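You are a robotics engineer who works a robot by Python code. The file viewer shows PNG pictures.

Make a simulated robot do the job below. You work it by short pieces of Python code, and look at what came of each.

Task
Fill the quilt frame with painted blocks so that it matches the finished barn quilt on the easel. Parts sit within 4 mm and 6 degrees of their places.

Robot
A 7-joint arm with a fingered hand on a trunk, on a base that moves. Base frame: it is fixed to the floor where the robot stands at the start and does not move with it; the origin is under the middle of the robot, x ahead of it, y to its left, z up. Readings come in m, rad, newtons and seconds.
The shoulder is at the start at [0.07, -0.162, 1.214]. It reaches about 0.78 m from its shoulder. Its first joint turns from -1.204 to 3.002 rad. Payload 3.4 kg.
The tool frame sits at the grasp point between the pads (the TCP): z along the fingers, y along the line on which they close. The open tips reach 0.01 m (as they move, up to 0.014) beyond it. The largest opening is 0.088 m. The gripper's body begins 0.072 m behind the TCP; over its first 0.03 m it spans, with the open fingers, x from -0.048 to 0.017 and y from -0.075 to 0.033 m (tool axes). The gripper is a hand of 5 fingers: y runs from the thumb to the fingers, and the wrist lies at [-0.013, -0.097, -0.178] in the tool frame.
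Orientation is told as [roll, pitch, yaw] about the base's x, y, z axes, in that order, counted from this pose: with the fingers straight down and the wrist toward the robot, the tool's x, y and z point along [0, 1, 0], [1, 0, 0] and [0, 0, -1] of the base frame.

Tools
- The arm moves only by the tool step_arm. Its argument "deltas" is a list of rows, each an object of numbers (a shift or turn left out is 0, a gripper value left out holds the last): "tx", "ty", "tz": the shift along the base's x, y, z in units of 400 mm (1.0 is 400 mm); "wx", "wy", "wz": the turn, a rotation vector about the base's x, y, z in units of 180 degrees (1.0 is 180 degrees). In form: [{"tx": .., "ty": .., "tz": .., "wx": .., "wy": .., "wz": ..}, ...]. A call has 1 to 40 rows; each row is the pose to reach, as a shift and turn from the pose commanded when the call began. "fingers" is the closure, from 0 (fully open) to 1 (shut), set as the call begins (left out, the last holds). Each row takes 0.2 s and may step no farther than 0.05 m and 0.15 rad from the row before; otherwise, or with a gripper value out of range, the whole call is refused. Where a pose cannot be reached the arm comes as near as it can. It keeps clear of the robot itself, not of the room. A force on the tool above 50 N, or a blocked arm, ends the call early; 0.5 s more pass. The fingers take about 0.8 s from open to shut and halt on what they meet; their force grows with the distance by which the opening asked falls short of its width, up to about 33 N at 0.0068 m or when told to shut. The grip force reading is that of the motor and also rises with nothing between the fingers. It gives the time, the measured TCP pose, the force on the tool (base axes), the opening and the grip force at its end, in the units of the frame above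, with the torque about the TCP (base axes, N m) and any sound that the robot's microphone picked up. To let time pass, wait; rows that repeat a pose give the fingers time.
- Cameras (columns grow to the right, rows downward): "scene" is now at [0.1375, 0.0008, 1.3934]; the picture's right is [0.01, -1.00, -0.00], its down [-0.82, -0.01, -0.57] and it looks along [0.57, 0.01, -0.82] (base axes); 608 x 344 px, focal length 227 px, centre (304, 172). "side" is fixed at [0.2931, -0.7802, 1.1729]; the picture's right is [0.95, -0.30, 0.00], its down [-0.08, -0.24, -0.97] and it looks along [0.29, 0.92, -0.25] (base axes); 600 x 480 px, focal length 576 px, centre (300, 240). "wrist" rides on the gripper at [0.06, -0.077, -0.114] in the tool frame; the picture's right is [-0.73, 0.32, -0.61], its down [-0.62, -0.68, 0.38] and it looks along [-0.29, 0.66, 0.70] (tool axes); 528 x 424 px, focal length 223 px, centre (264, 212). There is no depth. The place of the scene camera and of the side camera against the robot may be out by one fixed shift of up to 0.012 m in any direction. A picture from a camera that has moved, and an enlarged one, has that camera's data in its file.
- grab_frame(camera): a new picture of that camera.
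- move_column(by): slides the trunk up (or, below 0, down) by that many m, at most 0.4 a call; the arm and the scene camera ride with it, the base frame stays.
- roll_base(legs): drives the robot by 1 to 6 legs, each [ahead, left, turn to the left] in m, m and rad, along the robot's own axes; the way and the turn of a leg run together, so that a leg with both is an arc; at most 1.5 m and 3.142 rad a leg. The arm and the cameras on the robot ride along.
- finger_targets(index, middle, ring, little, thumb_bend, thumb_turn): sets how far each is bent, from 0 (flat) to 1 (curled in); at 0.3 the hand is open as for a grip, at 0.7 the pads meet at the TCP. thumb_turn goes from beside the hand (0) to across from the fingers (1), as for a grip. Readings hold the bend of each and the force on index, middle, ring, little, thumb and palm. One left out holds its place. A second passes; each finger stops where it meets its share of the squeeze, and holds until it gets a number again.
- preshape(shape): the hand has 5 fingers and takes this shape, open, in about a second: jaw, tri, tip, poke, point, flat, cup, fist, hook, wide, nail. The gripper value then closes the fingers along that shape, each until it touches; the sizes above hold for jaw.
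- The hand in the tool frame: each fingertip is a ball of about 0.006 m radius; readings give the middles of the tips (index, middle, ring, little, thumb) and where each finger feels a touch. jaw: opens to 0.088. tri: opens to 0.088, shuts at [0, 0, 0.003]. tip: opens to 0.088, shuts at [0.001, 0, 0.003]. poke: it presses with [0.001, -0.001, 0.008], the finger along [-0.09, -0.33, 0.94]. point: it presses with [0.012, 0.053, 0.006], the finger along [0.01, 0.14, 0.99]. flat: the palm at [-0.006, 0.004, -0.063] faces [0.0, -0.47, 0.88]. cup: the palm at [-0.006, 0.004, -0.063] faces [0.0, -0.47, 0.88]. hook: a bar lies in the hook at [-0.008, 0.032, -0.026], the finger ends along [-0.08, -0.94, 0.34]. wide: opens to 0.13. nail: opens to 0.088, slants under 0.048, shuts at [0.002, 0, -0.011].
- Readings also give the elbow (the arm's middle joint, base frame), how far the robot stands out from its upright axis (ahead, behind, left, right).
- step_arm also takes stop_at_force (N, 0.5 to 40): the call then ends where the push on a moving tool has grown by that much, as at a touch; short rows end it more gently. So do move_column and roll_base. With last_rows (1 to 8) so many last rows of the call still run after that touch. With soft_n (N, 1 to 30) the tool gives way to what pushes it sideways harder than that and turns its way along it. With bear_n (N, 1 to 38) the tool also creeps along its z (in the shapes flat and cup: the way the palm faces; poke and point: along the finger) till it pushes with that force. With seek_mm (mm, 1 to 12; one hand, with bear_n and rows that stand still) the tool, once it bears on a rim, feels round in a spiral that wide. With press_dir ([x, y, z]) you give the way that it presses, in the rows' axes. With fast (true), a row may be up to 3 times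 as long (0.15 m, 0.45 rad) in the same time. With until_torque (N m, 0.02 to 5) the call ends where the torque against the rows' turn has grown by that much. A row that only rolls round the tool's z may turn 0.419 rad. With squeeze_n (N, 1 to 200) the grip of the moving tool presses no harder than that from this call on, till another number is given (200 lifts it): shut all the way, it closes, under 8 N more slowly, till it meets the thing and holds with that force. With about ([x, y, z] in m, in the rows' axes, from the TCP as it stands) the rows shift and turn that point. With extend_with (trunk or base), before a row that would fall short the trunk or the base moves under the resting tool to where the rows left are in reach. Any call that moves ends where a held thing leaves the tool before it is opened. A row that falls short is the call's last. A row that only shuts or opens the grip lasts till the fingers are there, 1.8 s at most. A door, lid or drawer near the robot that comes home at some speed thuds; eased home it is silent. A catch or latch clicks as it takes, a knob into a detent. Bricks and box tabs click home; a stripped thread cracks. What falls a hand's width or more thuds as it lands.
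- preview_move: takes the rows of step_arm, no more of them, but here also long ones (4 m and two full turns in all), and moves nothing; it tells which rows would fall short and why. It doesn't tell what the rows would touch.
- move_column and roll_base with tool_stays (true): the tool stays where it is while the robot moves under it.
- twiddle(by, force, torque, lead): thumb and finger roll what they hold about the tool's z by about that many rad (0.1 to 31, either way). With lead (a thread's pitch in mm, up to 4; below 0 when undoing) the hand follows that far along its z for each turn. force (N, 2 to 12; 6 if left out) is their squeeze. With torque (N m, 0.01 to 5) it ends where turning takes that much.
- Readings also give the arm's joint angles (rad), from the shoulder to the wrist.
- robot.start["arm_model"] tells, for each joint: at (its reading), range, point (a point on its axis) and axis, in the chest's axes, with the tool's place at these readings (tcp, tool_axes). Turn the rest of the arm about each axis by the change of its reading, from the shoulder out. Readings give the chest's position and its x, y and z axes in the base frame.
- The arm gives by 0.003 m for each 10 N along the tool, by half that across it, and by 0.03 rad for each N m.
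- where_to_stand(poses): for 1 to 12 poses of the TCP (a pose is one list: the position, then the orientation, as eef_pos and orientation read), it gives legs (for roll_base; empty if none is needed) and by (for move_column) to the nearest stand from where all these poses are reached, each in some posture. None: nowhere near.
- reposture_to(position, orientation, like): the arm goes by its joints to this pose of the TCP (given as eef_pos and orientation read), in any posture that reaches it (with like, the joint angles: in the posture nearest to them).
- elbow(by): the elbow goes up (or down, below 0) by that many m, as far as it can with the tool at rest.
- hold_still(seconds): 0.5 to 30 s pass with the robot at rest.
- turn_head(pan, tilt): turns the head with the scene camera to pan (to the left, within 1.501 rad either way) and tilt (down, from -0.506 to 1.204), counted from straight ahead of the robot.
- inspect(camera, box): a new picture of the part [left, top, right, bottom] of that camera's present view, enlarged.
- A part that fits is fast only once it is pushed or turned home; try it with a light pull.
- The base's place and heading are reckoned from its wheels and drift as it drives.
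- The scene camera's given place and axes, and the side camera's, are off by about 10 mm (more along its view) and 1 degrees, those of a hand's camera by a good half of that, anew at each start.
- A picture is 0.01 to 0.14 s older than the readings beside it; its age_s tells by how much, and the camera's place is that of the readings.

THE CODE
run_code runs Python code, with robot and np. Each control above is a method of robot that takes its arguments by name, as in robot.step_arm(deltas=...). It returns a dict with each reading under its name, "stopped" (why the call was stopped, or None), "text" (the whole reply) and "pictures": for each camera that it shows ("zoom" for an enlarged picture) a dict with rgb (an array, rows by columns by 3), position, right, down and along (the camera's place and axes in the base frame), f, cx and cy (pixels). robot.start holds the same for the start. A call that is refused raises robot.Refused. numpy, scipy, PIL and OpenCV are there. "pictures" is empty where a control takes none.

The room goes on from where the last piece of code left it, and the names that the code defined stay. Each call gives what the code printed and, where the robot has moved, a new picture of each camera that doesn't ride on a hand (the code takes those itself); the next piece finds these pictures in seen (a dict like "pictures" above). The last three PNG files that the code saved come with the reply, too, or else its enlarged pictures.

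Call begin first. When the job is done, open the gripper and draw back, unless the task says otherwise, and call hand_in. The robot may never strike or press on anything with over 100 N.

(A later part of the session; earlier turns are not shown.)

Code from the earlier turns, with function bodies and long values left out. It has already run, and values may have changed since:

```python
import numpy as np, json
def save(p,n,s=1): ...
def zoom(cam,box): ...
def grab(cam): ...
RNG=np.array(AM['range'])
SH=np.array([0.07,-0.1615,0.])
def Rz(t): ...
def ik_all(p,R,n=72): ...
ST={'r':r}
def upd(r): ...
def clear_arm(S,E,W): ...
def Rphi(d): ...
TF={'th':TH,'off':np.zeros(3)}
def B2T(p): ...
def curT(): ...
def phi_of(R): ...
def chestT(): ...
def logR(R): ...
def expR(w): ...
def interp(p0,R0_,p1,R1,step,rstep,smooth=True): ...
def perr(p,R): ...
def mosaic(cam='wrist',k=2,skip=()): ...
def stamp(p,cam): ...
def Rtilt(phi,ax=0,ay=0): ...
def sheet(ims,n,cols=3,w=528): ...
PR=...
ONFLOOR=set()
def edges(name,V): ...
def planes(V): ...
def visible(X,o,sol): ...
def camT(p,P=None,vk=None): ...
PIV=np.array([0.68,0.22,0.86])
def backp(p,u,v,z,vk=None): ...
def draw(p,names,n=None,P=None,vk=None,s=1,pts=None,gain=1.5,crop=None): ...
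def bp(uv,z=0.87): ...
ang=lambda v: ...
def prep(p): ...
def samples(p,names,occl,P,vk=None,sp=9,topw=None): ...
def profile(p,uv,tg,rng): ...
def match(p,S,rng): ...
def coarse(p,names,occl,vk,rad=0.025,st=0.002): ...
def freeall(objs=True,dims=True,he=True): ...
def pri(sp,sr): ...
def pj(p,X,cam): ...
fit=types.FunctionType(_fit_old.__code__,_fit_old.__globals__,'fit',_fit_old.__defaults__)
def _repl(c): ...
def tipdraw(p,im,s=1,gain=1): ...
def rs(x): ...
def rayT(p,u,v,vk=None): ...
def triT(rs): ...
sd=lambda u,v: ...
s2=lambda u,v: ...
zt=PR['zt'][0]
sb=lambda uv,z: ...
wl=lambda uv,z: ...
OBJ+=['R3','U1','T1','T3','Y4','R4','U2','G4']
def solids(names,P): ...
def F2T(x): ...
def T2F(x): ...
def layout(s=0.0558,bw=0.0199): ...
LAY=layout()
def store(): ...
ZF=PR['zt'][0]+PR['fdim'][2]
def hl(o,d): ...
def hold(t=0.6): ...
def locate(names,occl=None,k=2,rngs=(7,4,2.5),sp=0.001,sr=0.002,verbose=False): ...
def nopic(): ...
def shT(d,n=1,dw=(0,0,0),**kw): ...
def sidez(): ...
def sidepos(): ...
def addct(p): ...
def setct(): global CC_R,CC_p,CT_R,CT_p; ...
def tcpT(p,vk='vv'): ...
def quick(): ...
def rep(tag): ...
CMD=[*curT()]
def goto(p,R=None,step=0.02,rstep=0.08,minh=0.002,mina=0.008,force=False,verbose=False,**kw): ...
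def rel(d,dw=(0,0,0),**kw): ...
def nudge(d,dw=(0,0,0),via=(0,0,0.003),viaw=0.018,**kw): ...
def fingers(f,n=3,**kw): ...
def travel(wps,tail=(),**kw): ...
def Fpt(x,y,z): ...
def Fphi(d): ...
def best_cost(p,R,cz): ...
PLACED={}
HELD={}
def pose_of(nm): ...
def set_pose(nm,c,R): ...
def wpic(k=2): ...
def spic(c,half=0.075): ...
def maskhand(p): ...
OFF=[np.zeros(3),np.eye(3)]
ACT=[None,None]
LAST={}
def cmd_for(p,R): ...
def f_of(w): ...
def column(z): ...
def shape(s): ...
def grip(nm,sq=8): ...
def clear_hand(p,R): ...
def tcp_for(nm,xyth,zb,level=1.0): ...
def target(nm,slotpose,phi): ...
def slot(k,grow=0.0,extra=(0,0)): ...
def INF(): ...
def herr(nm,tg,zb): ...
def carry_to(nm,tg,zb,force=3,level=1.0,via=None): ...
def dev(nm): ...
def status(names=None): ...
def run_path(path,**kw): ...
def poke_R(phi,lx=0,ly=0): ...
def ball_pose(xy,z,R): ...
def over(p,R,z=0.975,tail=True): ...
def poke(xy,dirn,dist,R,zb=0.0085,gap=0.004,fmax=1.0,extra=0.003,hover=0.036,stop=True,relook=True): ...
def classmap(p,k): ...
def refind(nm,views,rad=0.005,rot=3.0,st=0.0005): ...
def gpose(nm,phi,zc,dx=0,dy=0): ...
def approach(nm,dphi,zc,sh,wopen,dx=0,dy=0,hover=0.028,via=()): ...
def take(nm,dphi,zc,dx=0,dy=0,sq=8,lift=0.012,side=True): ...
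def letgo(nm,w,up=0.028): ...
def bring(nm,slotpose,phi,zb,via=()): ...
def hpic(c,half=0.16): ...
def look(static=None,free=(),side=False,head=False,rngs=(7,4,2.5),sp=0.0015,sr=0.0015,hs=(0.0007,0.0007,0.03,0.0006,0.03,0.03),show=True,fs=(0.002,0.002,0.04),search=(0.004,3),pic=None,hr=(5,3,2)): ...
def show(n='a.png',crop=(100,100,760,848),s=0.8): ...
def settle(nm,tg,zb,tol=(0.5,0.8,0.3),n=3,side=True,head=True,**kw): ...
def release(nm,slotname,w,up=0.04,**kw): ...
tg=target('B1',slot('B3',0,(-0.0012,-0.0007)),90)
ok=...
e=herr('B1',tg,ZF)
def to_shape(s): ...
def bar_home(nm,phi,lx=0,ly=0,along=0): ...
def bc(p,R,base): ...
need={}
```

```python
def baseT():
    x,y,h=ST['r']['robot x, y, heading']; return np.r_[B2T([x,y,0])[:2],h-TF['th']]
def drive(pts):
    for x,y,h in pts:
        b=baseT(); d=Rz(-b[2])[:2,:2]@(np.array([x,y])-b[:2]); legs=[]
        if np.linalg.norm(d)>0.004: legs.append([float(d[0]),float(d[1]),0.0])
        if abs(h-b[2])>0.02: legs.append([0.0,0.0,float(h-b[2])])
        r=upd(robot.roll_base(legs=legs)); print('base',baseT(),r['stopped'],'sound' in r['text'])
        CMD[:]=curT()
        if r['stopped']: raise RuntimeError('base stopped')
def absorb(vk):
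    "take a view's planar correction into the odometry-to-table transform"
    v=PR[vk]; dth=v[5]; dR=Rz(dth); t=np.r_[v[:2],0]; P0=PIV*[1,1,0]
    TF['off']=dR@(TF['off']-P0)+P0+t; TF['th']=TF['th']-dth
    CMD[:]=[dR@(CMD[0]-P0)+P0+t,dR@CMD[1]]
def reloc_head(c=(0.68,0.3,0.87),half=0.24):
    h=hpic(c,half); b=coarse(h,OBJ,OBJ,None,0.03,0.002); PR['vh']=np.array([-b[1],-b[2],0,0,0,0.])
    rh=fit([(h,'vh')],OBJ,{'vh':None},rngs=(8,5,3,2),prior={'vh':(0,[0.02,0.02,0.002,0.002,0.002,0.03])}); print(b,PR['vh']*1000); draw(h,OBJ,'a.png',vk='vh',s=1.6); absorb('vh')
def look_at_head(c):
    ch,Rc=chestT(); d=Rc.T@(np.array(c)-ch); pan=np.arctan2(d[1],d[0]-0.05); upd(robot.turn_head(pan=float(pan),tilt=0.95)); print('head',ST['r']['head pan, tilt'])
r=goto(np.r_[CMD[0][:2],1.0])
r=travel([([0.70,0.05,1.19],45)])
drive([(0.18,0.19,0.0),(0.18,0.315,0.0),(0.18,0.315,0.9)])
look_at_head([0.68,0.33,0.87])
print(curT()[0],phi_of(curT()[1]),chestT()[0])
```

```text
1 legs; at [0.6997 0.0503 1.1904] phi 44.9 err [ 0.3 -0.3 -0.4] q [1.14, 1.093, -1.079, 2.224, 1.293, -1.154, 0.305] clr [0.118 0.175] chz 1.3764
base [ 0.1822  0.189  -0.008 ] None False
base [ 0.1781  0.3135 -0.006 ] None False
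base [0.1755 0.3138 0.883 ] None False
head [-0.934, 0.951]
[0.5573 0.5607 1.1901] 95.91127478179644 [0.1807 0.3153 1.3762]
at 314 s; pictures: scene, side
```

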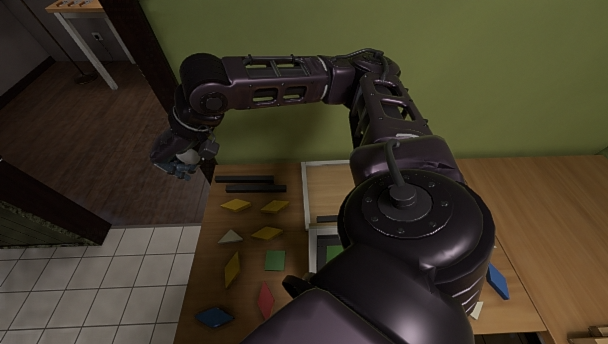

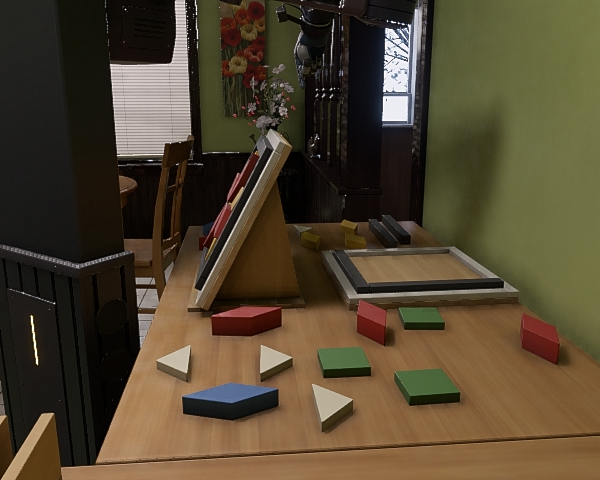

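```python
upd(robot.turn_head(pan=-0.45,tilt=0.95))
def reloc():
    p=wpic(); b=coarse(p,OBJ,OBJ,None,0.024,0.002); PR['vv']=np.array([-b[1],-b[2],0,0,0,0.])
    res=fit([(p,'vv')],[k for k in OBJ if k not in HELD],{'vv':None},occl=OBJ,rngs=(12,8,5,3,2),prior={'vv':(0,[0.02,0.02,0.002,0.002,0.002,0.03])}); print(np.round(b,3),PR['vv']*1000)
    im=draw(p,OBJ,vk='vv',crop=(0,0,760,848)); absorb('vv'); return im
shape('tri')
r=travel([([0.64,0.50,1.12],Rtilt(70,10,0)),([0.68,0.42,1.05],Rtilt(50,15,10))])
i1=reloc()
LV=[]
for k,(p,R) in enumerate([([0.60,0.55,1.05],Rtilt(80,15,0)),([0.47,0.55,1.05],Rtilt(110,20,0)),([0.70,0.50,1.0],Rtilt(40,10,0))]):
    try:
        travel([(p,R)]); LV.append((wpic(),f'l{k}')); PR[f'l{k}']=np.zeros(6)
    except RuntimeError as e: print(e)
LEFT=['B3','B4','Y1','Y2','Y3','Y4','G4','T4','R4','U2']
res=fit(LV,OBJ,{vk:None for p,vk in LV},rngs=(10,6,4),prior={vk:(0,[0.002]*3+[0.002]*3) for p,vk in LV})
for k in ['Y4','R4','U2']: print(k,refind(k,LV,0.006,5))
res=fit(LV,OBJ,{**{vk:None for p,vk in LV},**{k:None for k in LEFT}},rngs=(4,3,2),prior={**{vk:(0,[0.001]*3+[0.001]*3) for p,vk in LV},**{k:(PR[k].copy(),[0.0003,0.0003,0.01] if k not in('Y4','R4','U2') else [0.003,0.003,0.05]) for k in LEFT}})
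for p,vk in LV: print(PR[vk]*1000)
for k in LEFT: print(k,PR[k][:2],np.degrees(PR[k][2]).round(1),res['st'].get(k))
sheet([i1]+[draw(p,OBJ,vk=vk,crop=(0,0,760,848)) for p,vk in LV],'a.png',4,420); store()
```

```text
1 legs; at [0.6796 0.4195 1.0503] phi 49.8 err [ 0.4  0.5 -0.3] q [0.892, 1.443, -1.311, 1.953, 1.216, -0.817, 0.693] clr [0.121 0.136] chz 1.3747
fit: n 651 good 643 inl 625 rms 0.34
[ 0.437  0.002 -0.006] [ 1.896   7.4901  0.9173 -0.1984 -0.4593 16.0959]
1 legs; at [0.6    0.5493 1.0501] phi 80.2 err [ 0.   0.7 -0.1] q [1.026, 1.004, -1.342, 1.948, 1.045, -1.115, 0.48] clr [0.171 0.159] chz 1.3789
1 legs; at [0.4698 0.5491 1.0499] phi 110.2 err [0.2 0.9 0.1] q [1.292, 0.792, -1.737, 2.168, 1.073, -1.119, 0.442] clr [0.154 0.158] chz 1.3781
1 legs; at [0.701  0.5001 1.0001] phi 39.9 err [-1.  -0.1 -0.1] q [1.421, 1.089, -2.049, 1.789, 0.791, -0.806, 1.335] clr [0.112 0.15 ] chz 1.3778
fit: n 1664 good 1612 inl 1394 rms 0.38
Y4 [ 0.002   0.0015 -0.0524]
R4 [-0.0025 -0.0015  0.    ]
U2 [ 0.     -0.0015 -0.0175]
fit: n 1660 good 1643 inl 1576 rms 0.37
[ 0.007  -1.2172 -0.1046 -0.112  -0.3354 -0.631 ]
[-0.9941 -0.6736 -1.0297 -0.7243  0.896   0.4628]
[-1.7009 -0.8852 -0.0221  0.5093 -0.018  -1.8419]
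B3 [0.7644 0.5469] 88.5 [200, 200]
B4 [0.7218 0.501 ] 89.2 [228, 229]
Y1 [0.6591 0.5627] 94.3 [154, 161]
Y2 [0.6499 0.4316] 106.0 [167, 191]
Y3 [0.5577 0.4532] 98.8 [196, 211]
Y4 [0.4567 0.5439] -9.7 [124, 139]
G4 [0.4787 0.4258] -3.9 [141, 146]
T4 [0.5508 0.5642] 6.8 [120, 126]
R4 [0.3749 0.4434] 8.8 [78, 79]
U2 [0.3447 0.5719] 86.0 [59, 64]
at 321 s; pictures: scene, side, a.png
```

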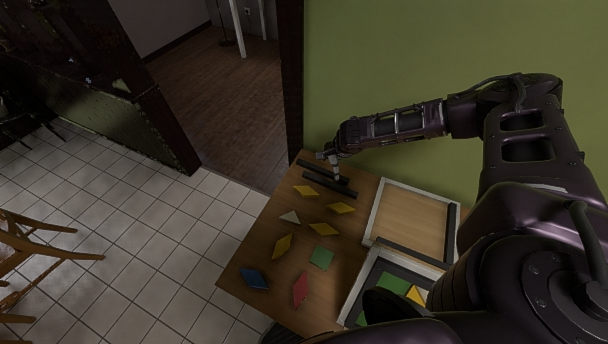

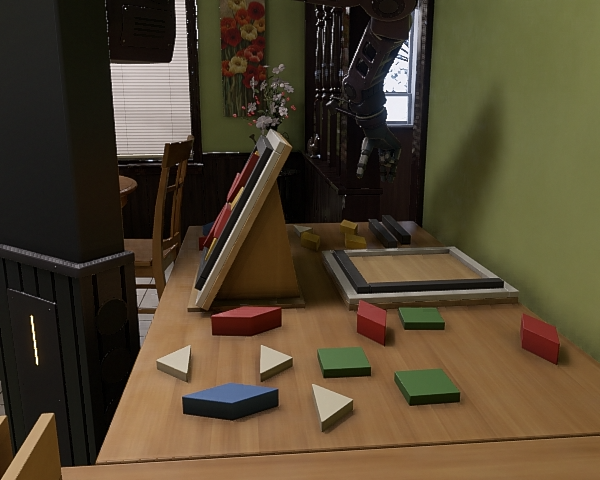

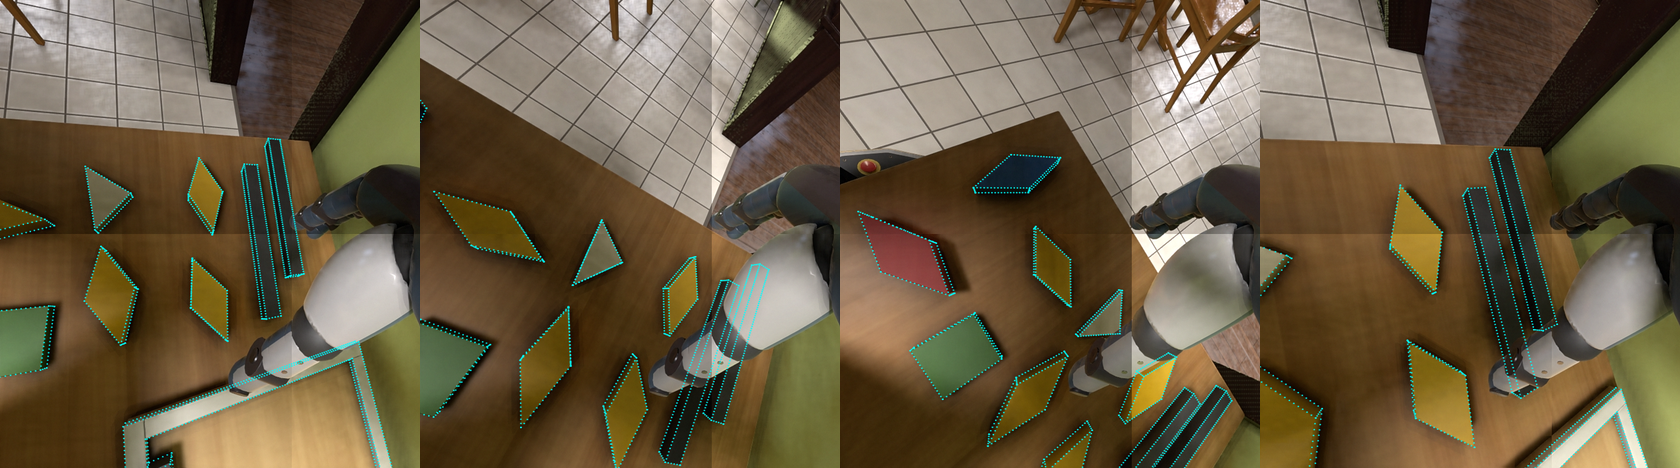

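```python
PR['vv']=np.mean([PR[vk] for p,vk in LV],0); absorb('vv')
approach('B3',-90,0.0158,'tri',0.027); show('b.png')
take('B3',-90,0.0158,dy=0.0008); show()
```

```text
look: off [ 0.7  0.5 -1.6] rot [-0.09  0.19  0.18] sd [0.19 0.12 0.23] inl [353 413] F [36, 50] | B3 d [ 0.1  -0.27 -0.01] [139, 140]
open 0.0269 [[0.0072, 0.0178, 0.003], [-0.0073, 0.0189, 0.0027], [0.0002, -0.0202, 0.0022]] q [1.148, 0.653, -1.974, 1.152, 0.688, -0.983, 2.033] clr [0.051 0.135]
grip: opening 0.0152 force 8.1 [3.8, 3.3, 0.0, 0.1, 7.3, 0.0] tips [[0.0078, 0.0129, 0.0043], [-0.0073, 0.013, 0.0031], [0.0001, -0.0145, 0.002]] F [-0.01, -0.02, -0.04]
look: off [ 1.4 -0.2 -1.2] rot [ 0.04 -0.   -0.2 ] sd [0.19 0.11 0.23] inl [285 326] F [16, 25] | B3 d [ 0.37  0.1  -0.04] [123, 135]
in hand [ 0.8 -1.2  9.1] yaw 90.35
look: off [ 0.3 -0.3 -1. ] rot [-0.04  0.02 -0.12] sd [0.2  0.1  0.23] inl [212 232] F [22, 35] | held B3 at [ 1.  -0.9  9.5] slip [0.18 0.23 0.32] [ 1.82 -0.72 -0.66] tilt [-0.76  1.85] [164, 187]
lifted: opening 0.0151 [3.6, 3.5, 0.1, 0.0, 7.2, 0.1]
at 333 s; pictures: scene, side, b.png, a.png
```

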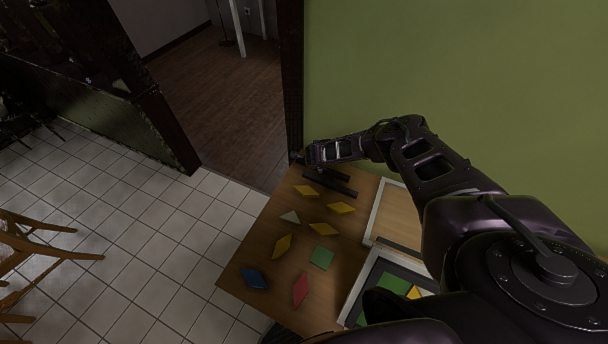

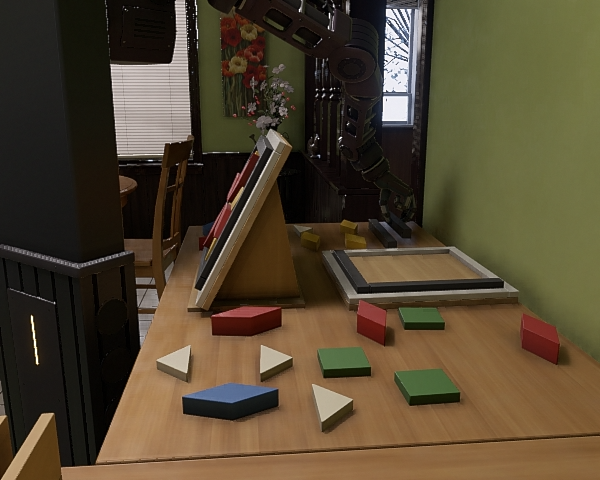

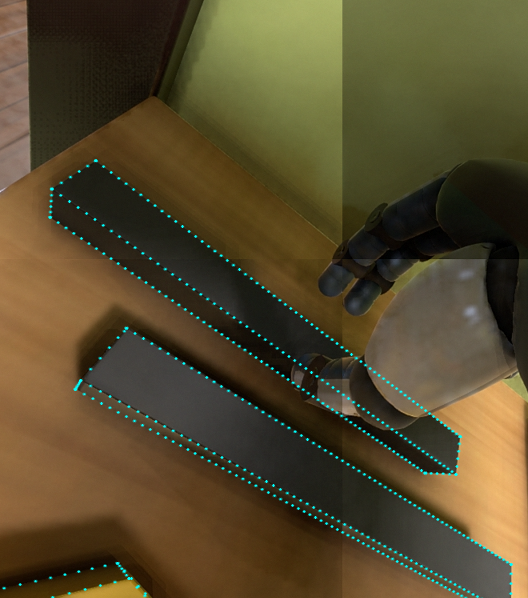

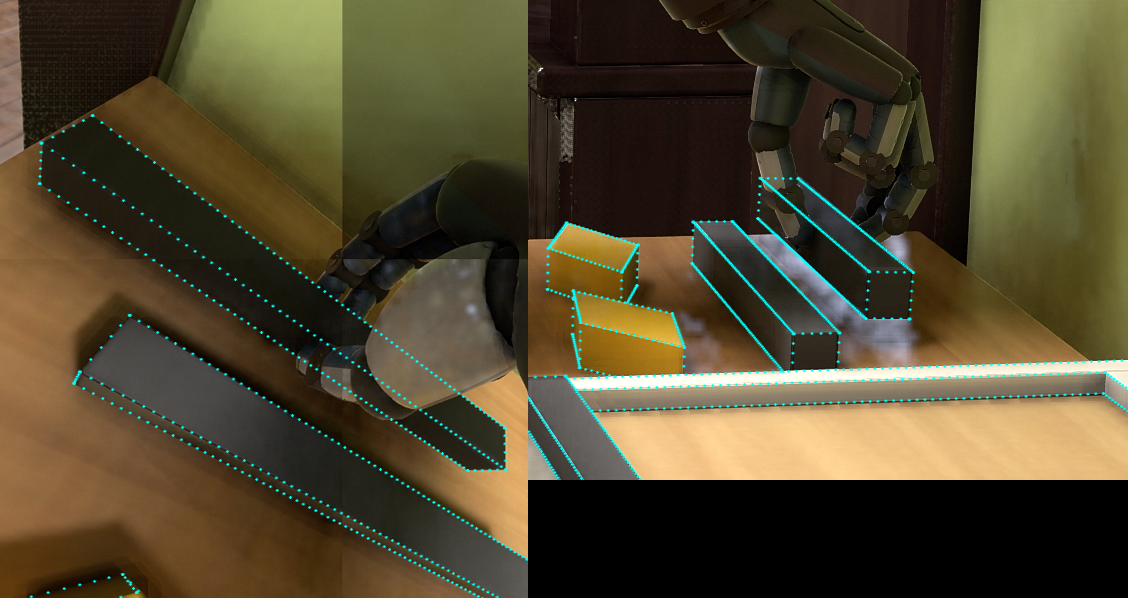

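```python
def bring(nm,slotpose,phi,zb,via=(),head=False):
    if CMD[0][2]<0.98: goto(np.r_[CMD[0][:2],0.995],step=0.015)
    tg=target(nm,slotpose,phi); p,R=tcp_for(nm,tg,zb); p1=np.r_[np.clip(p[0],0.62,0.765),p[1],0.98]; p2=p+[0,0,0.03]
    travel(list(via)+[(p1,R)],tail=[(p2,R),(p-[0,0,zb-ZF],R)],verbose=False)
    goto(p2,R,step=0.012); goto(p+[0,0,0.004],R,step=0.01,verbose=True); look(side=True,head=head); print('hover err',np.round(herr(nm,tg,zb+0.004),2)); return tg
tg=bring('B3',slot('B0',0,(-0.002,-0.0006)),0,ZF+0.025)
assert not LAST['bad']
ok=settle('B3',tg,ZF+0.023,tol=(0.7,1,0.5),head=False); show()
```

```text
at [0.8044 0.2185 0.919 ] phi 0.5 q [0.237, 1.412, -1.229, 1.47, 0.112, -0.56, 2.15] clr [0.01  0.114] chz 1.3859
look: off [-0.5  1.2  0.5] rot [-0.08  0.09 -0.09] sd [0.41 0.17 0.19] inl [112 128] F [44, 49] | held B3 at [ 0.7 -1.2  9.8] slip [-0.29 -0.22  0.3 ] [-1.21  0.5   0.26] tilt [ 0.44 -1.11] [185, 199]
hover err [-0.74  0.88  0.19 -0.35  0.44 -1.11]
  B3 z23.0 err [ 0.06  0.2   0.19  0.1   0.19 -0.54] inhand [ 0.7 -1.2  9.7] F [-1.7, -0.5, -0.2] fit [176, 200] [44, 46]
at 342 s; pictures: scene, side, a.png
```

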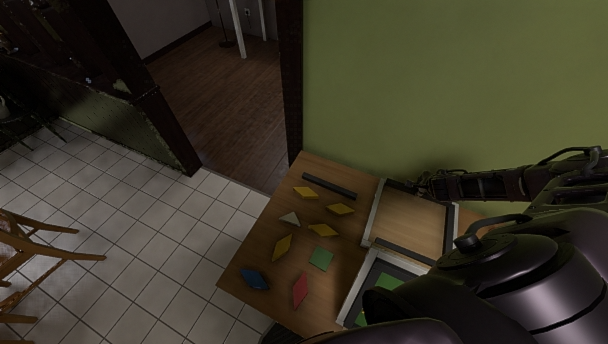

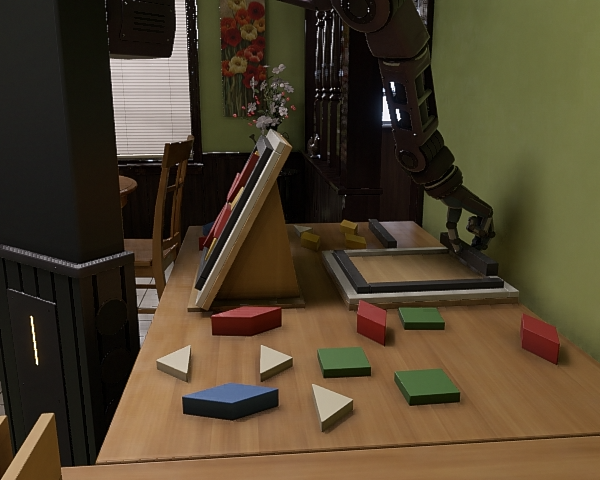

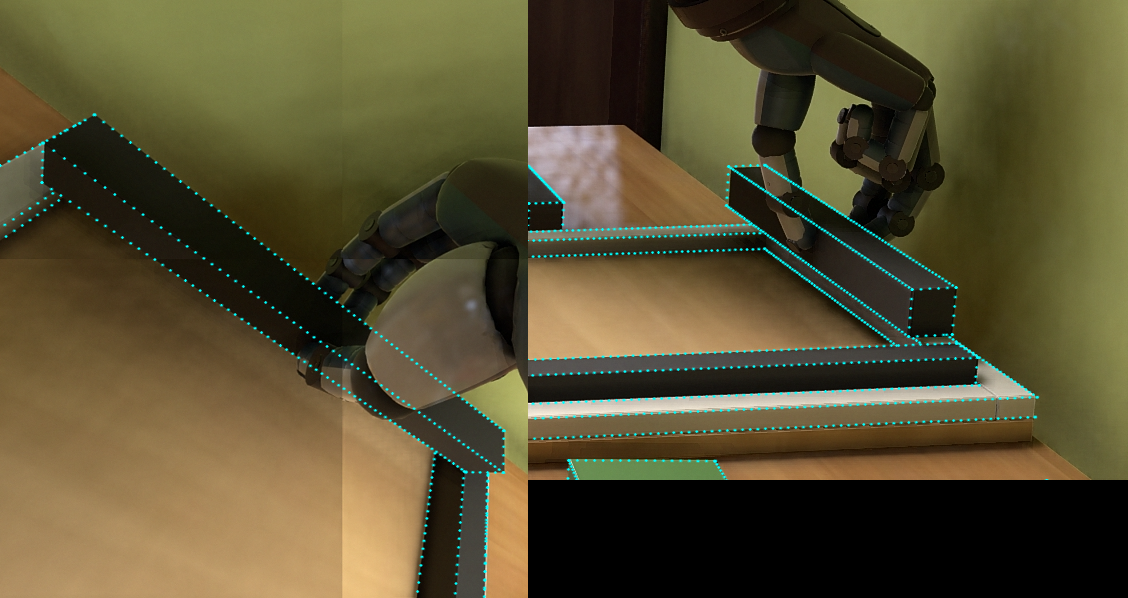

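```python
def settle(nm,tg,zb,tol=(0.5,0.8,0.3),n=3,side=True,head=False,hs=(0.0003,0.0003,0.03,0.0004,0.03,0.03),**kw):
    for i in range(n):
        r=carry_to(nm,tg,zb,**kw); look(side=side,head=head,show=False,hs=hs); e=herr(nm,tg,zb)
        print(f'  {nm} z{(zb-ZF)*1000:.1f} err',np.round(e,2),'inhand',np.round(HELD[nm][0]*1000,1),'F',r['force'],'ff',np.array(r['finger forces'])[[0,1,4]],'fit',LAST['r2']['st'].get(nm),LAST['res']['st'].get('F'))
        if r['stopped'] or LAST['bad']: return False
        if np.hypot(*e[:2])<tol[0] and abs(e[2])<tol[1] and abs(e[3])<tol[2]: break
    return True
HEAD=[False]
def release(nm,slotname,w,up=0.04,**kw):
    r=fingers(f_of(w),n=4); print('open',r['opening'],r['finger forces'],r['force'])
    x=PR[nm]; HELD.pop(nm); PR[nm]=x[:3].copy(); ONFLOOR.add(nm); PLACED[nm]=slotname
    r=rel([0,0,0.012],step=0.003,stop_at_force=3); r=rel([0,0,up-0.012],step=0.01)
    look(free=[nm],side=True,head=HEAD[0],**kw); status([nm]); store()
def bar_home(nm,phi,lx=0,ly=0,along=0):
    k=int(PLACED[nm][1]); R2=Rz(k*np.pi/2)[:2,:2]; d=dev(nm); to_shape('poke')
    ok=poke(R2@[0.10525+d[0]/1000-0.00935,0.01+along],R2@[1,0],(1.15-d[0])/1000,poke_R(phi,lx,ly))
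    PR[nm]=F2T(slot(PLACED[nm],0,(0.0011,d[1]/1000))); look(free=[nm],side=True,head=HEAD[0],search=(0.002,0.8)); status([nm]); store()
def over(p,R,z=0.975,tail=True):
    if CMD[0][2]<z-0.004: goto(np.r_[min(CMD[0][0],0.78),CMD[0][1],z] if CMD[0][2]>ZF+0.045 else np.r_[CMD[0][:2],z])
    travel([(np.r_[min(p[0],0.765),p[1],z],R)],tail=[(p,R)] if tail else (),verbose=False); return goto(p,R)
ok=settle('B3',tg,ZF+0.011,tol=(0.7,1,0.6),n=2)
e=herr('B3',tg,ZF)
if ok and abs(e[4])<1.2: ok=settle('B3',tg,ZF+0.004,n=1)
e=herr('B3',tg,ZF)
if abs(e[4])<1.5 and e[2]<5.5:
    release('B3','B0',0.025); show('b.png'); rel([-0.03,0,0.01]); bar_home('B3',80)
show()
```

```text
B3 z11.0 err [ 2.42 -0.57 -0.63  0.03  0.08 -0.16] inhand [ 0.7 -1.3  9.6] F [0.1, -0.3, -0.2] ff [3.9 3.2 7.2] fit [141, 190] [62, 66]
  B3 z11.0 err [-1.9  -0.05  0.11 -0.83 -0.85  0.57] inhand [ 0.4 -1.2  9.8] F [0.4, 0.1, -0.6] ff [4.2 2.9 7.2] fit [167, 189] [65, 68]
  B3 z4.0 err [-1.02 -0.66 -0.31  1.15 -0.16  0.24] inhand [ 0.3 -1.4 10. ] F [-0.6, 0.8, 0.3] ff [4.  2.9 6.7] fit [169, 186] [62, 64]
open 0.0245 [0.1, 0.1, 0.0, 0.0, 0.0, 0.1] [0.6, -0.4, 0.0]
look: off [-1.   0.5  0.3] rot [ 0.02  0.07 -0.19] sd [0.12 0.13 0.19] inl [753 830] F [281, 334] | B3 d [-0.06  0.02 -0.91] [216, 223]
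B3->B0: out -3.10 side -1.20 yaw +0.24  |3.3|
Traceback (most recent call last):
  File "code61", line 21, in over
    travel([(np.r_[min(p[0],0.765),p[1],z],R)],tail=[(p,R)] if tail else (),verbose=False); return goto(p,R)
    ~~~~~~^^^^^^^^^^^^^^^^^^^^^^^^^^^^^^^^^^^^^^^^^^^^^^^^^^^^^^^^^^^^^^^^^^^^^^^^^^^^^^^^
  File "code39", line 32, in travel
    r=_travel0(wps,tail,**kw); P_,R_=wps[-1]; CMD[:]=[np.array(P_,float),Rphi(R_) if np.isscalar(R_) else R_]; return r
  File "code21", line 43, in travel
    path,qs,nex,hc=plan(wps,tail)
                   ~~~~^^^^^^^^^^
  File "code21", line 30, in plan
    if prevC.min()>1e5: raise RuntimeError(f'no continuous path at {k}/{len(path)} {p} phi {phi_of(R):.0f}')
                        ^^^^^^^^^^^^^^^^^^^^^^^^^^^^^^^^^^^^^^^^^^^^^^^^^^^^^^^^^^^^^^^^^^^^^^^^^^^^^^^^^^^^
RuntimeError: no continuous path at 9/21 [0.7689 0.2178 0.9748] phi 48
at 354 s; pictures: scene, side, b.png
```

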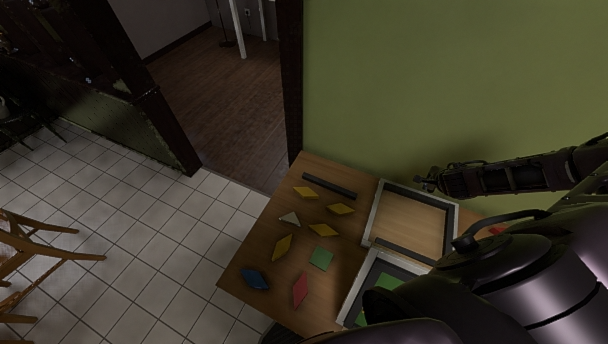

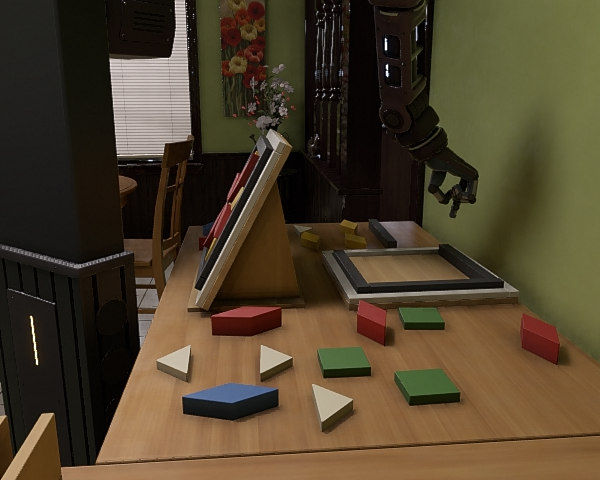

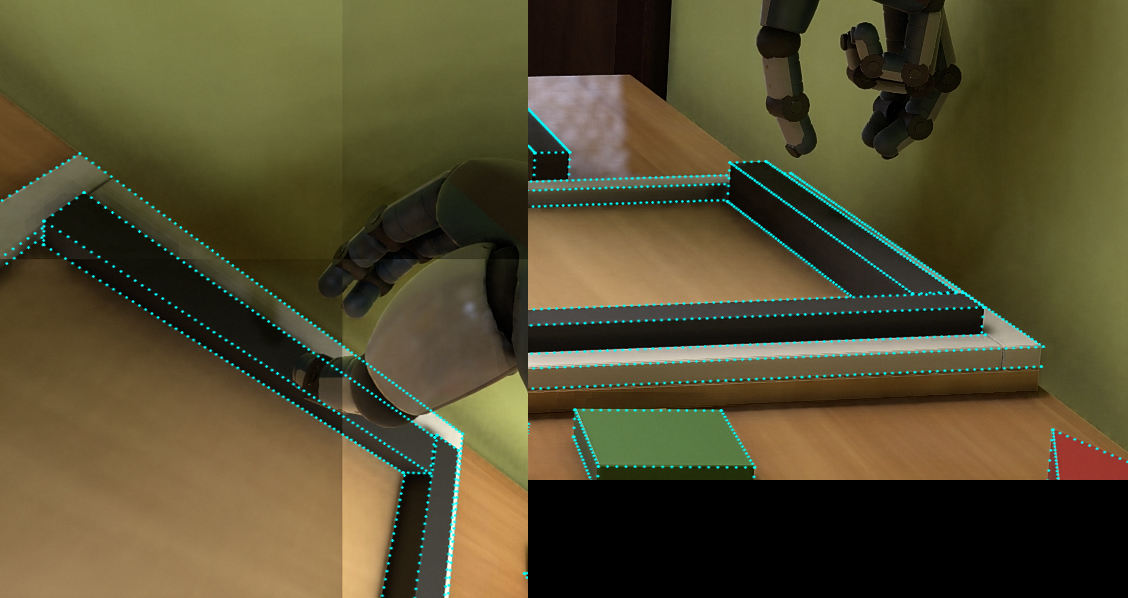

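```python
def nodes(p,R,n=120,cz=None):
    c,Rc=chestT()
    if cz is not None: c=c.copy(); c[2]=cz
    Q,EE,W=ik_all(Rc.T@(p-c),Rc.T@R,n)
    if len(Q)==0: return Q,np.zeros(0)
    E=EE@Rc.T+c; cl=clear_arm(Rc@SH+c,E,Rc@W+c)
    m=np.minimum(Q-RNG[:,0],RNG[:,1]-Q)
    ok=(Q[:,1]>-0.15)&(cl>0.015)&(m.min(1)>0.03)&(Q[:,2]<0.3)&(E[:,2]>1.08)
    cost=(np.clip(1-m/0.35,0,1)**2).sum(1)*2+np.clip(1-np.abs(Q[:,5])/0.45,0,1)**2*1.5+np.clip(1-cl/0.07,0,1)**2*3+np.clip((0.15-Q[:,1])/0.3,0,1)**2+np.clip(1-np.abs(Q[:,1]-np.pi/2)/0.4,0,1)**2*1.5
    return Q[ok],cost[ok]
def plan(wps,tail=(),step=0.025,rstep=0.1,ns=6):
    p,R=curT(); path=[]; ends=[]
    for P_,R_ in list(wps)+list(tail):
        R_=Rphi(R_) if np.isscalar(R_) else R_; P_=np.array(P_,float)
        path+=interp(p,R,P_,R_,step,rstep); p,R=P_,R_; ends.append(len(path))
    nex=ends[len(wps)-1]
    hc=min(clear_hand(p,R) for p,R in path[:nex])
    path=[curT()]*ns+path[:nex]+[path[nex-1]]*3+path[nex:]; nex+=ns+3
    prevQ=np.array(ST['r']['joint angles'])[None]; prevC=np.zeros(1); back=[];Qs=[]
    for k,(p,R) in enumerate(path):
        Q,c=nodes(p,R)
        if k<ns: Q=np.vstack([Q,ST['r']['joint angles']]); c=np.r_[c,3]
        if len(Q)==0: raise RuntimeError(f'no posture at {k}/{len(path)} {p} phi {phi_of(R):.0f}')
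        D=Q[:,None]-prevQ[None]; e=(D**2).sum(2)*(3 if k<nex else 10)+np.where(np.abs(D).max(2)>0.9,1e6,0)+prevC[None]
        b=e.argmin(1); wk=0.15 if k<nex-1 else 1.0
        prevC=e[np.arange(len(Q)),b]+wk*c; prevQ=Q; back.append(b); Qs.append(Q)
        if prevC.min()>1e5: raise RuntimeError(f'no continuous path at {k}/{len(path)} {p} phi {phi_of(R):.0f}')
    i=prevC.argmin(); qs=[]
    for k in range(len(path)-1,-1,-1): qs.append(Qs[k][i]); i=back[k][i]
    return path,np.array(qs[::-1]),nex,hc
UF=np.array([0.24,0.41,-0.88])
def lean_R(phi,dirn,want=-0.12):
    R=Fphi(phi); d=Rz(PR['F'][2])@np.r_[np.array(dirn,float)/np.linalg.norm(dirn),0]; u=R@UF
    a=np.arctan2(u@d,u[2])-np.arcsin(want)
    return R if a<=0 else expR(np.cross(d,[0,0,1])*a)@R
OFFAT=[None]
def wpic(k=2,pred=True):
    p=mosaic('wrist',k); addct(p); prep(p); p['near']=False
    if pred and OFFAT[0] is not None and np.linalg.norm(OFFAT[0][0]-CMD[0])<0.045 and np.linalg.norm(logR(OFFAT[0][1]@CMD[1].T))<0.1:
        a,Ra=tcpT(p,None); d=CMD[0]+OFF[0]-a
        if np.linalg.norm(d)<0.0055: p['position']=np.array(p['position'])+Rz(TF['th'])@d; p['near']=True
    return p
_look1=look
def look(*a,**kw):
    p=kw.pop('pic',None) or wpic()
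    if p.get('near'): kw.setdefault('sp',0.0006); kw.setdefault('rngs',(4,2.5)); kw.setdefault('sr',0.0012)
    _look1(*a,pic=p,**kw); OFFAT[0]=None if LAST['bad'] else (CMD[0].copy(),CMD[1].copy()); return p
def bar_home(nm,phi,along=0):
    k=int(PLACED[nm][1]); R2=Rz(k*np.pi/2)[:2,:2]; d=dev(nm); to_shape('poke')
    ok=poke(R2@[0.10525+d[0]/1000-0.00935,0.01+along],R2@[1,0],(1.15-d[0])/1000,lean_R(phi,R2@[1,0]))
    PR[nm]=F2T(slot(PLACED[nm],0,(0.0011,d[1]/1000))); look(free=[nm],side=True,head=HEAD[0],search=(0.002,0.8)); status([nm]); store()
print(ST['r']['joint angles'])
for f in (0,20,45,60,80,90):
    R=lean_R(f,[1,0]); p=ball_pose([0.085,0.01],0.0085,R); print(f,R[:,2],best_cost(p,R,None),clear_hand(p+[0.008,0,0],R))
```

```text
[0.194, 1.614, -1.206, 1.765, 0.145, -0.635, 2.189]
0 [ 0.5279  0.0142 -0.8492] 0.5 0.036322133887751754
20 [ 0.4367  0.0117 -0.8995] 0.0 0.03488609828712254
45 [ 0.2532  0.0068 -0.9674] 0.1 0.037880589643297005
60 [ 0.1167  0.0031 -0.9932] 0.0 0.027080168589609405
80 [ 0.  0. -1.] 0.9 0.016385452380278026
90 [ 0.  0. -1.] - 0.01080753371738756
at 354 s; pictures: none, as the robot has not moved
```

```python
bar_home('B3',45); show('b.png')
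approach('B4',-90,0.0158,'tri',0.028,via=[([0.73,0.38,1.0],20)])
take('B4',-90,0.0158,dy=0.0005); show()
```

```text
poke: went 6.8 of 4.3 mm [0.0, 0.1, 0.7, 2.4]
look: off [0.5 0.8 0.3] rot [ 0.27 -0.27 -0.02] sd [0.21 0.24 0.22] inl [702 779] F [294, 342] | B3 d [-0.3  -0.64 -0.01] [211, 220]
B3->B0: out +0.79 side -1.83 yaw -0.01  |2.0|
look: off [ 1.3  1.4 -0.5] rot [0.12 0.07 0.02] sd [0.21 0.08 0.19] inl [331 355] F [55, 73] | B4 d [-0.25  0.23 -0.04] [135, 140]
open 0.0273 [[0.0064, 0.02, 0.0035], [-0.0066, 0.0194, 0.0038], [-0.0004, -0.02, 0.0032]] q [1.223, 0.754, -2.173, 1.47, 0.571, -1.052, 2.311] clr [0.093 0.125]
grip: opening 0.0122 force 8.6 [3.6, 4.9, 0.1, 0.1, 8.4, 0.0] tips [[0.0085, 0.012, 0.0044], [-0.008, 0.0125, 0.0041], [-0.0003, -0.0135, 0.0027]] F [0.18, -0.03, 0.01]
look: off [1.  1.5 0.1] rot [ 0.36 -0.01  0.11] sd [0.2  0.08 0.17] inl [282 309] F [21, 36] | B4 d [-0.33  0.07  0.53] [125, 134]
in hand [-0.1 -0.5  9.4] yaw 90.45
look: off [ 0.6  1.2 -0. ] rot [0.29 0.13 0.13] sd [0.19 0.07 0.17] inl [169 193] F [33, 54] | held B4 at [-0.3 -0.9  9. ] slip [-0.22 -0.37 -0.34] [-0.51  0.76  0.04] tilt [ 0.68 -0.38] [167, 184]
lifted: opening 0.0122 [3.7, 4.7, 0.0, 0.0, 8.4, 0.0]
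at 385 s; pictures: scene, side, b.png, a.png
```

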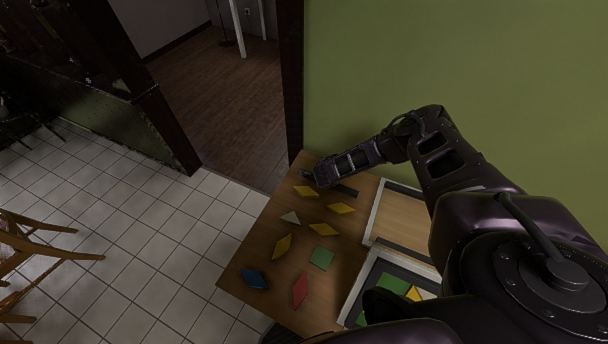

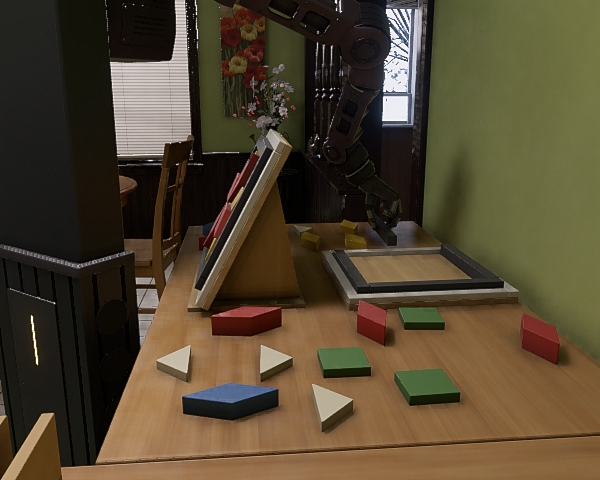

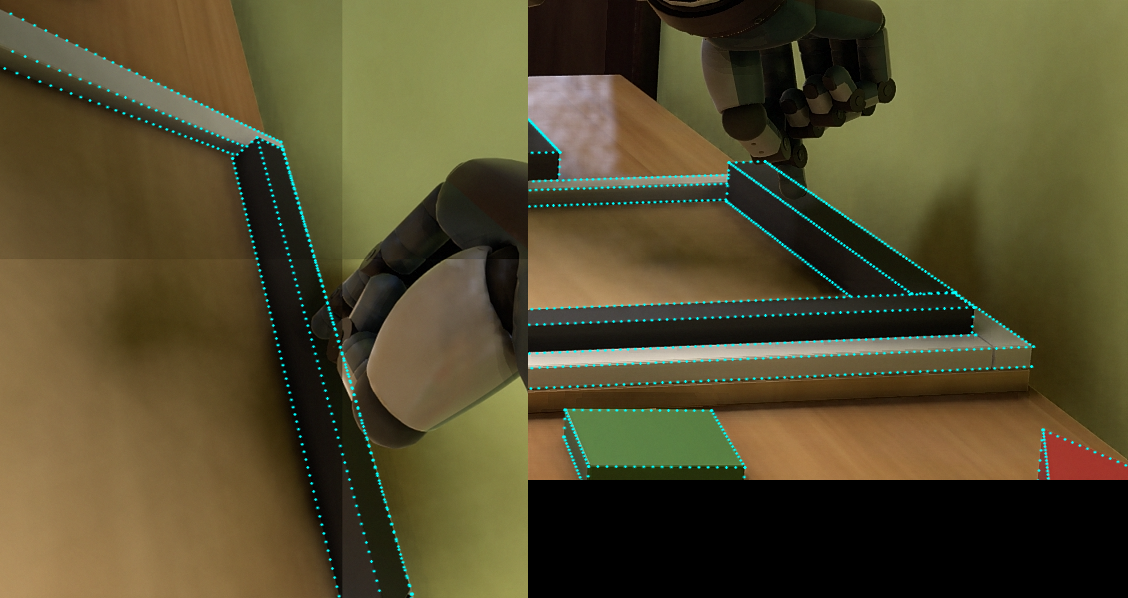

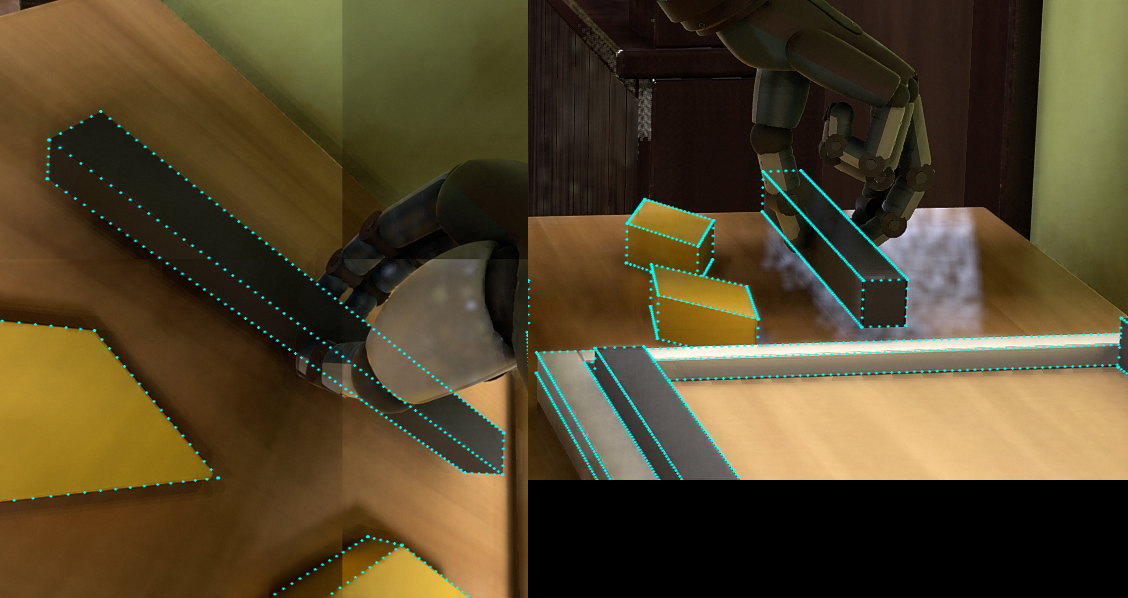

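```python
tg=bring('B4',slot('B1',0,(-0.0003,-0.00045)),90,ZF+0.025)
assert not LAST['bad']
ok=settle('B4',tg,ZF+0.023,tol=(0.6,1,0.4)); show()
```

```text
at [0.6882 0.3117 0.9181] phi 91.1 q [-0.459, 0.998, 0.07, 1.511, 1.682, -0.764, -1.18] clr [0.068 0.059] chz 1.3816
look: off [ 0.2 -1.1  0.6] rot [ 0.03  0.05 -0.19] sd [0.1  0.25 0.14] inl [335 385] F [26, 27] | held B4 at [ 0.4 -1.1  9.3] slip [ 0.72 -0.22  0.28] [ 0.95 -1.02  1.78] tilt [-0.9  -0.99] [267, 286]
hover err [-0.57 -1.31  0.29 -1.98 -0.9  -0.99]
  B4 z23.0 err [ 0.7   0.11 -0.39  0.07 -0.27 -0.14] inhand [ 0.5 -1.1  9.4] F [-0.5, 1.0, -0.1] ff [3.6 5.  8.6] fit [261, 280] [24, 24]
  B4 z23.0 err [-0.09  0.34  0.53  0.    0.38  0.06] inhand [ 0.5 -1.1  9.3] F [-0.1, 0.2, 1.3] ff [3.5 5.  8.7] fit [267, 281] [24, 24]
at 398 s; pictures: scene, side, a.png
```

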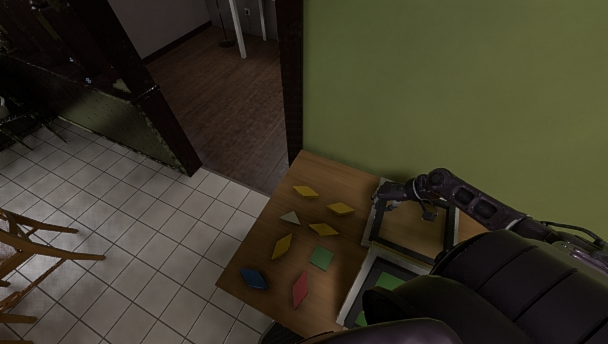

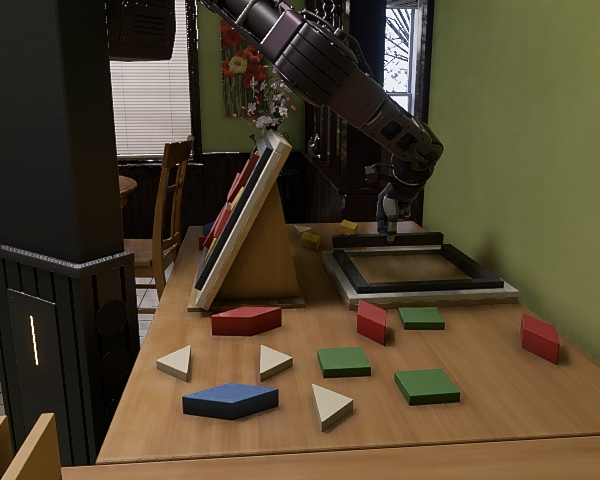

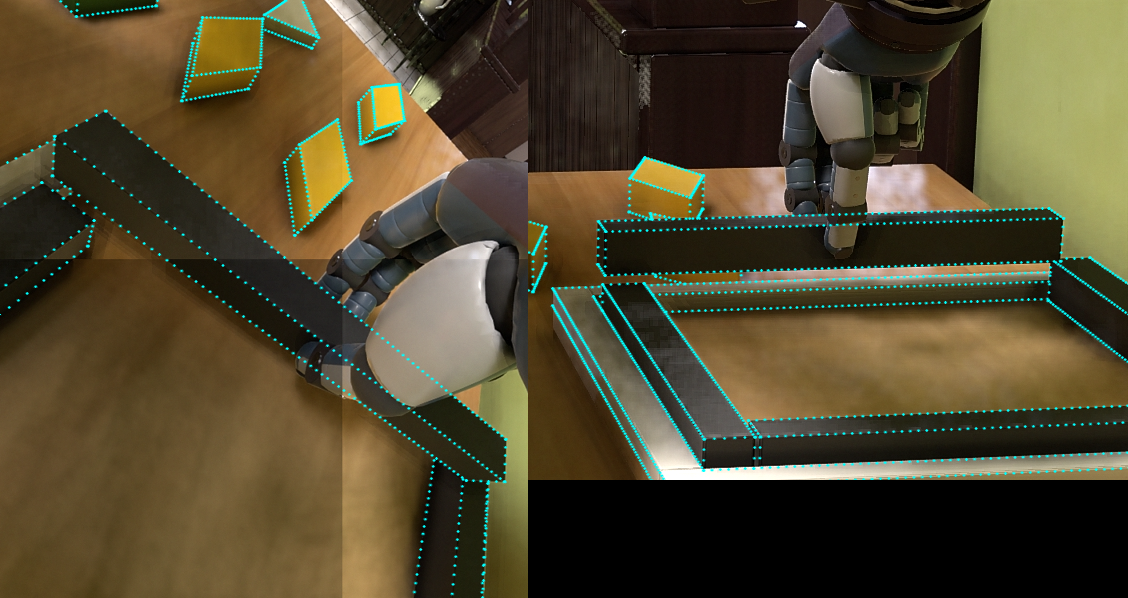

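```python
ok=settle('B4',tg,ZF+0.012,tol=(0.8,1,0.5),n=2)
e=herr('B4',tg,ZF)
if ok and abs(e[5])<1.2: ok=settle('B4',tg,ZF+0.004,n=1)
e=herr('B4',tg,ZF)
if abs(e[5])<1.5 and e[2]<5.5:
    release('B4','B1',0.025)
show()
```

```text
B4 z12.0 err [-0.28  0.23  0.26  0.13 -0.17 -0.07] inhand [ 0.4 -1.3  9.1] F [-0.1, 0.2, -0.6] ff [3.6 5.  8.5] fit [248, 271] [16, 22]
  B4 z4.0 err [-0.12  0.22 -0.66  0.05 -0.05  0.01] inhand [ 0.4 -1.3  9.1] F [0.4, 0.3, -0.2] ff [3.6 5.1 8.7] fit [240, 264] [49, 49]
open 0.0228 [0.0, 0.1, 0.1, 0.0, 0.0, 0.0] [-0.2, 0.2, -0.5]
look: off [ 0.1 -0.4  0.2] rot [ 0.06 -0.24  0.03] sd [0.09 0.12 0.13] inl [1070 1205] F [207, 261] | B4 d [ 0.31 -0.01 -0.13] [272, 294]
B4->B1: out -0.09 side -0.65 yaw -0.08  |0.7|
at 404 s; pictures: scene, side, a.png
```

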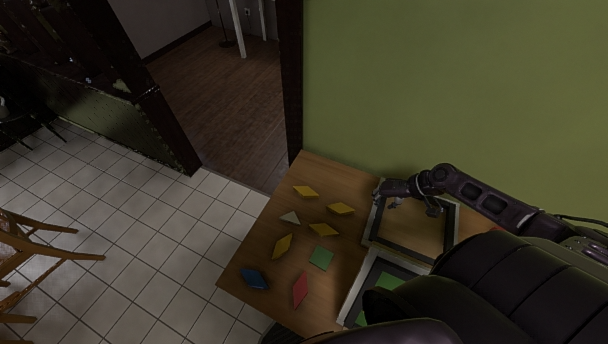

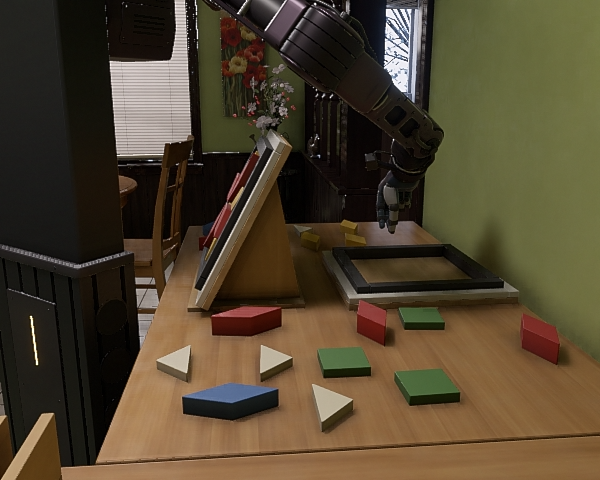

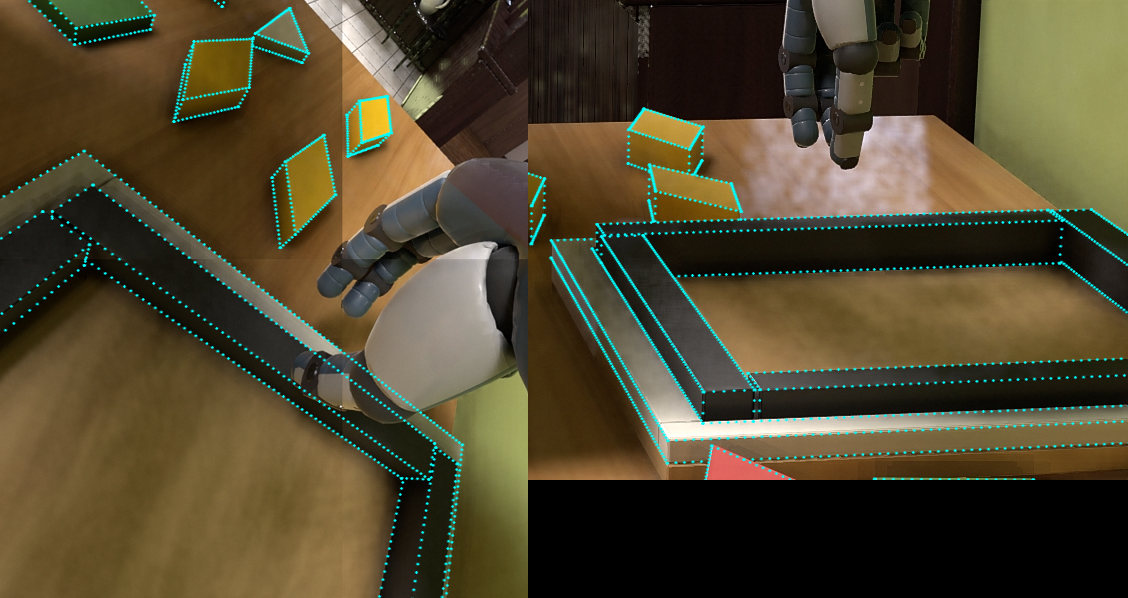

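```python
goto(np.r_[CMD[0][:2],0.99])
def tryplan(wps,tail=()):
    try:
        path,qs,nex,hc=plan(wps,tail); print('ok hand %.3f'%hc,'q',qs[nex-1],'end',qs[-1],'maxjump %.2f'%np.abs(np.diff(qs,axis=0)).max(),'sum',np.abs(np.diff(qs,axis=0)).sum(0).round(1)); return True
    except RuntimeError as e: print(e); return False
for dphi,via in ((-90,[([0.68,0.45,1.02],20),([0.56,0.50,1.02],-60)]),(0,[([0.68,0.47,1.02],20),([0.55,0.47,1.02],-4)])):
    p,R=gpose('G4',np.degrees(PR['G4'][2])+dphi,0.0084); tryplan(via+[(np.r_[p[:2],0.975],R)],[(p,R)])
```

```text
no posture at 24/47 [0.6286 0.4714 1.02  ] phi -14
no posture at 22/37 [0.5933 0.47   1.02  ] phi 4
at 405 s; pictures: scene, side
```

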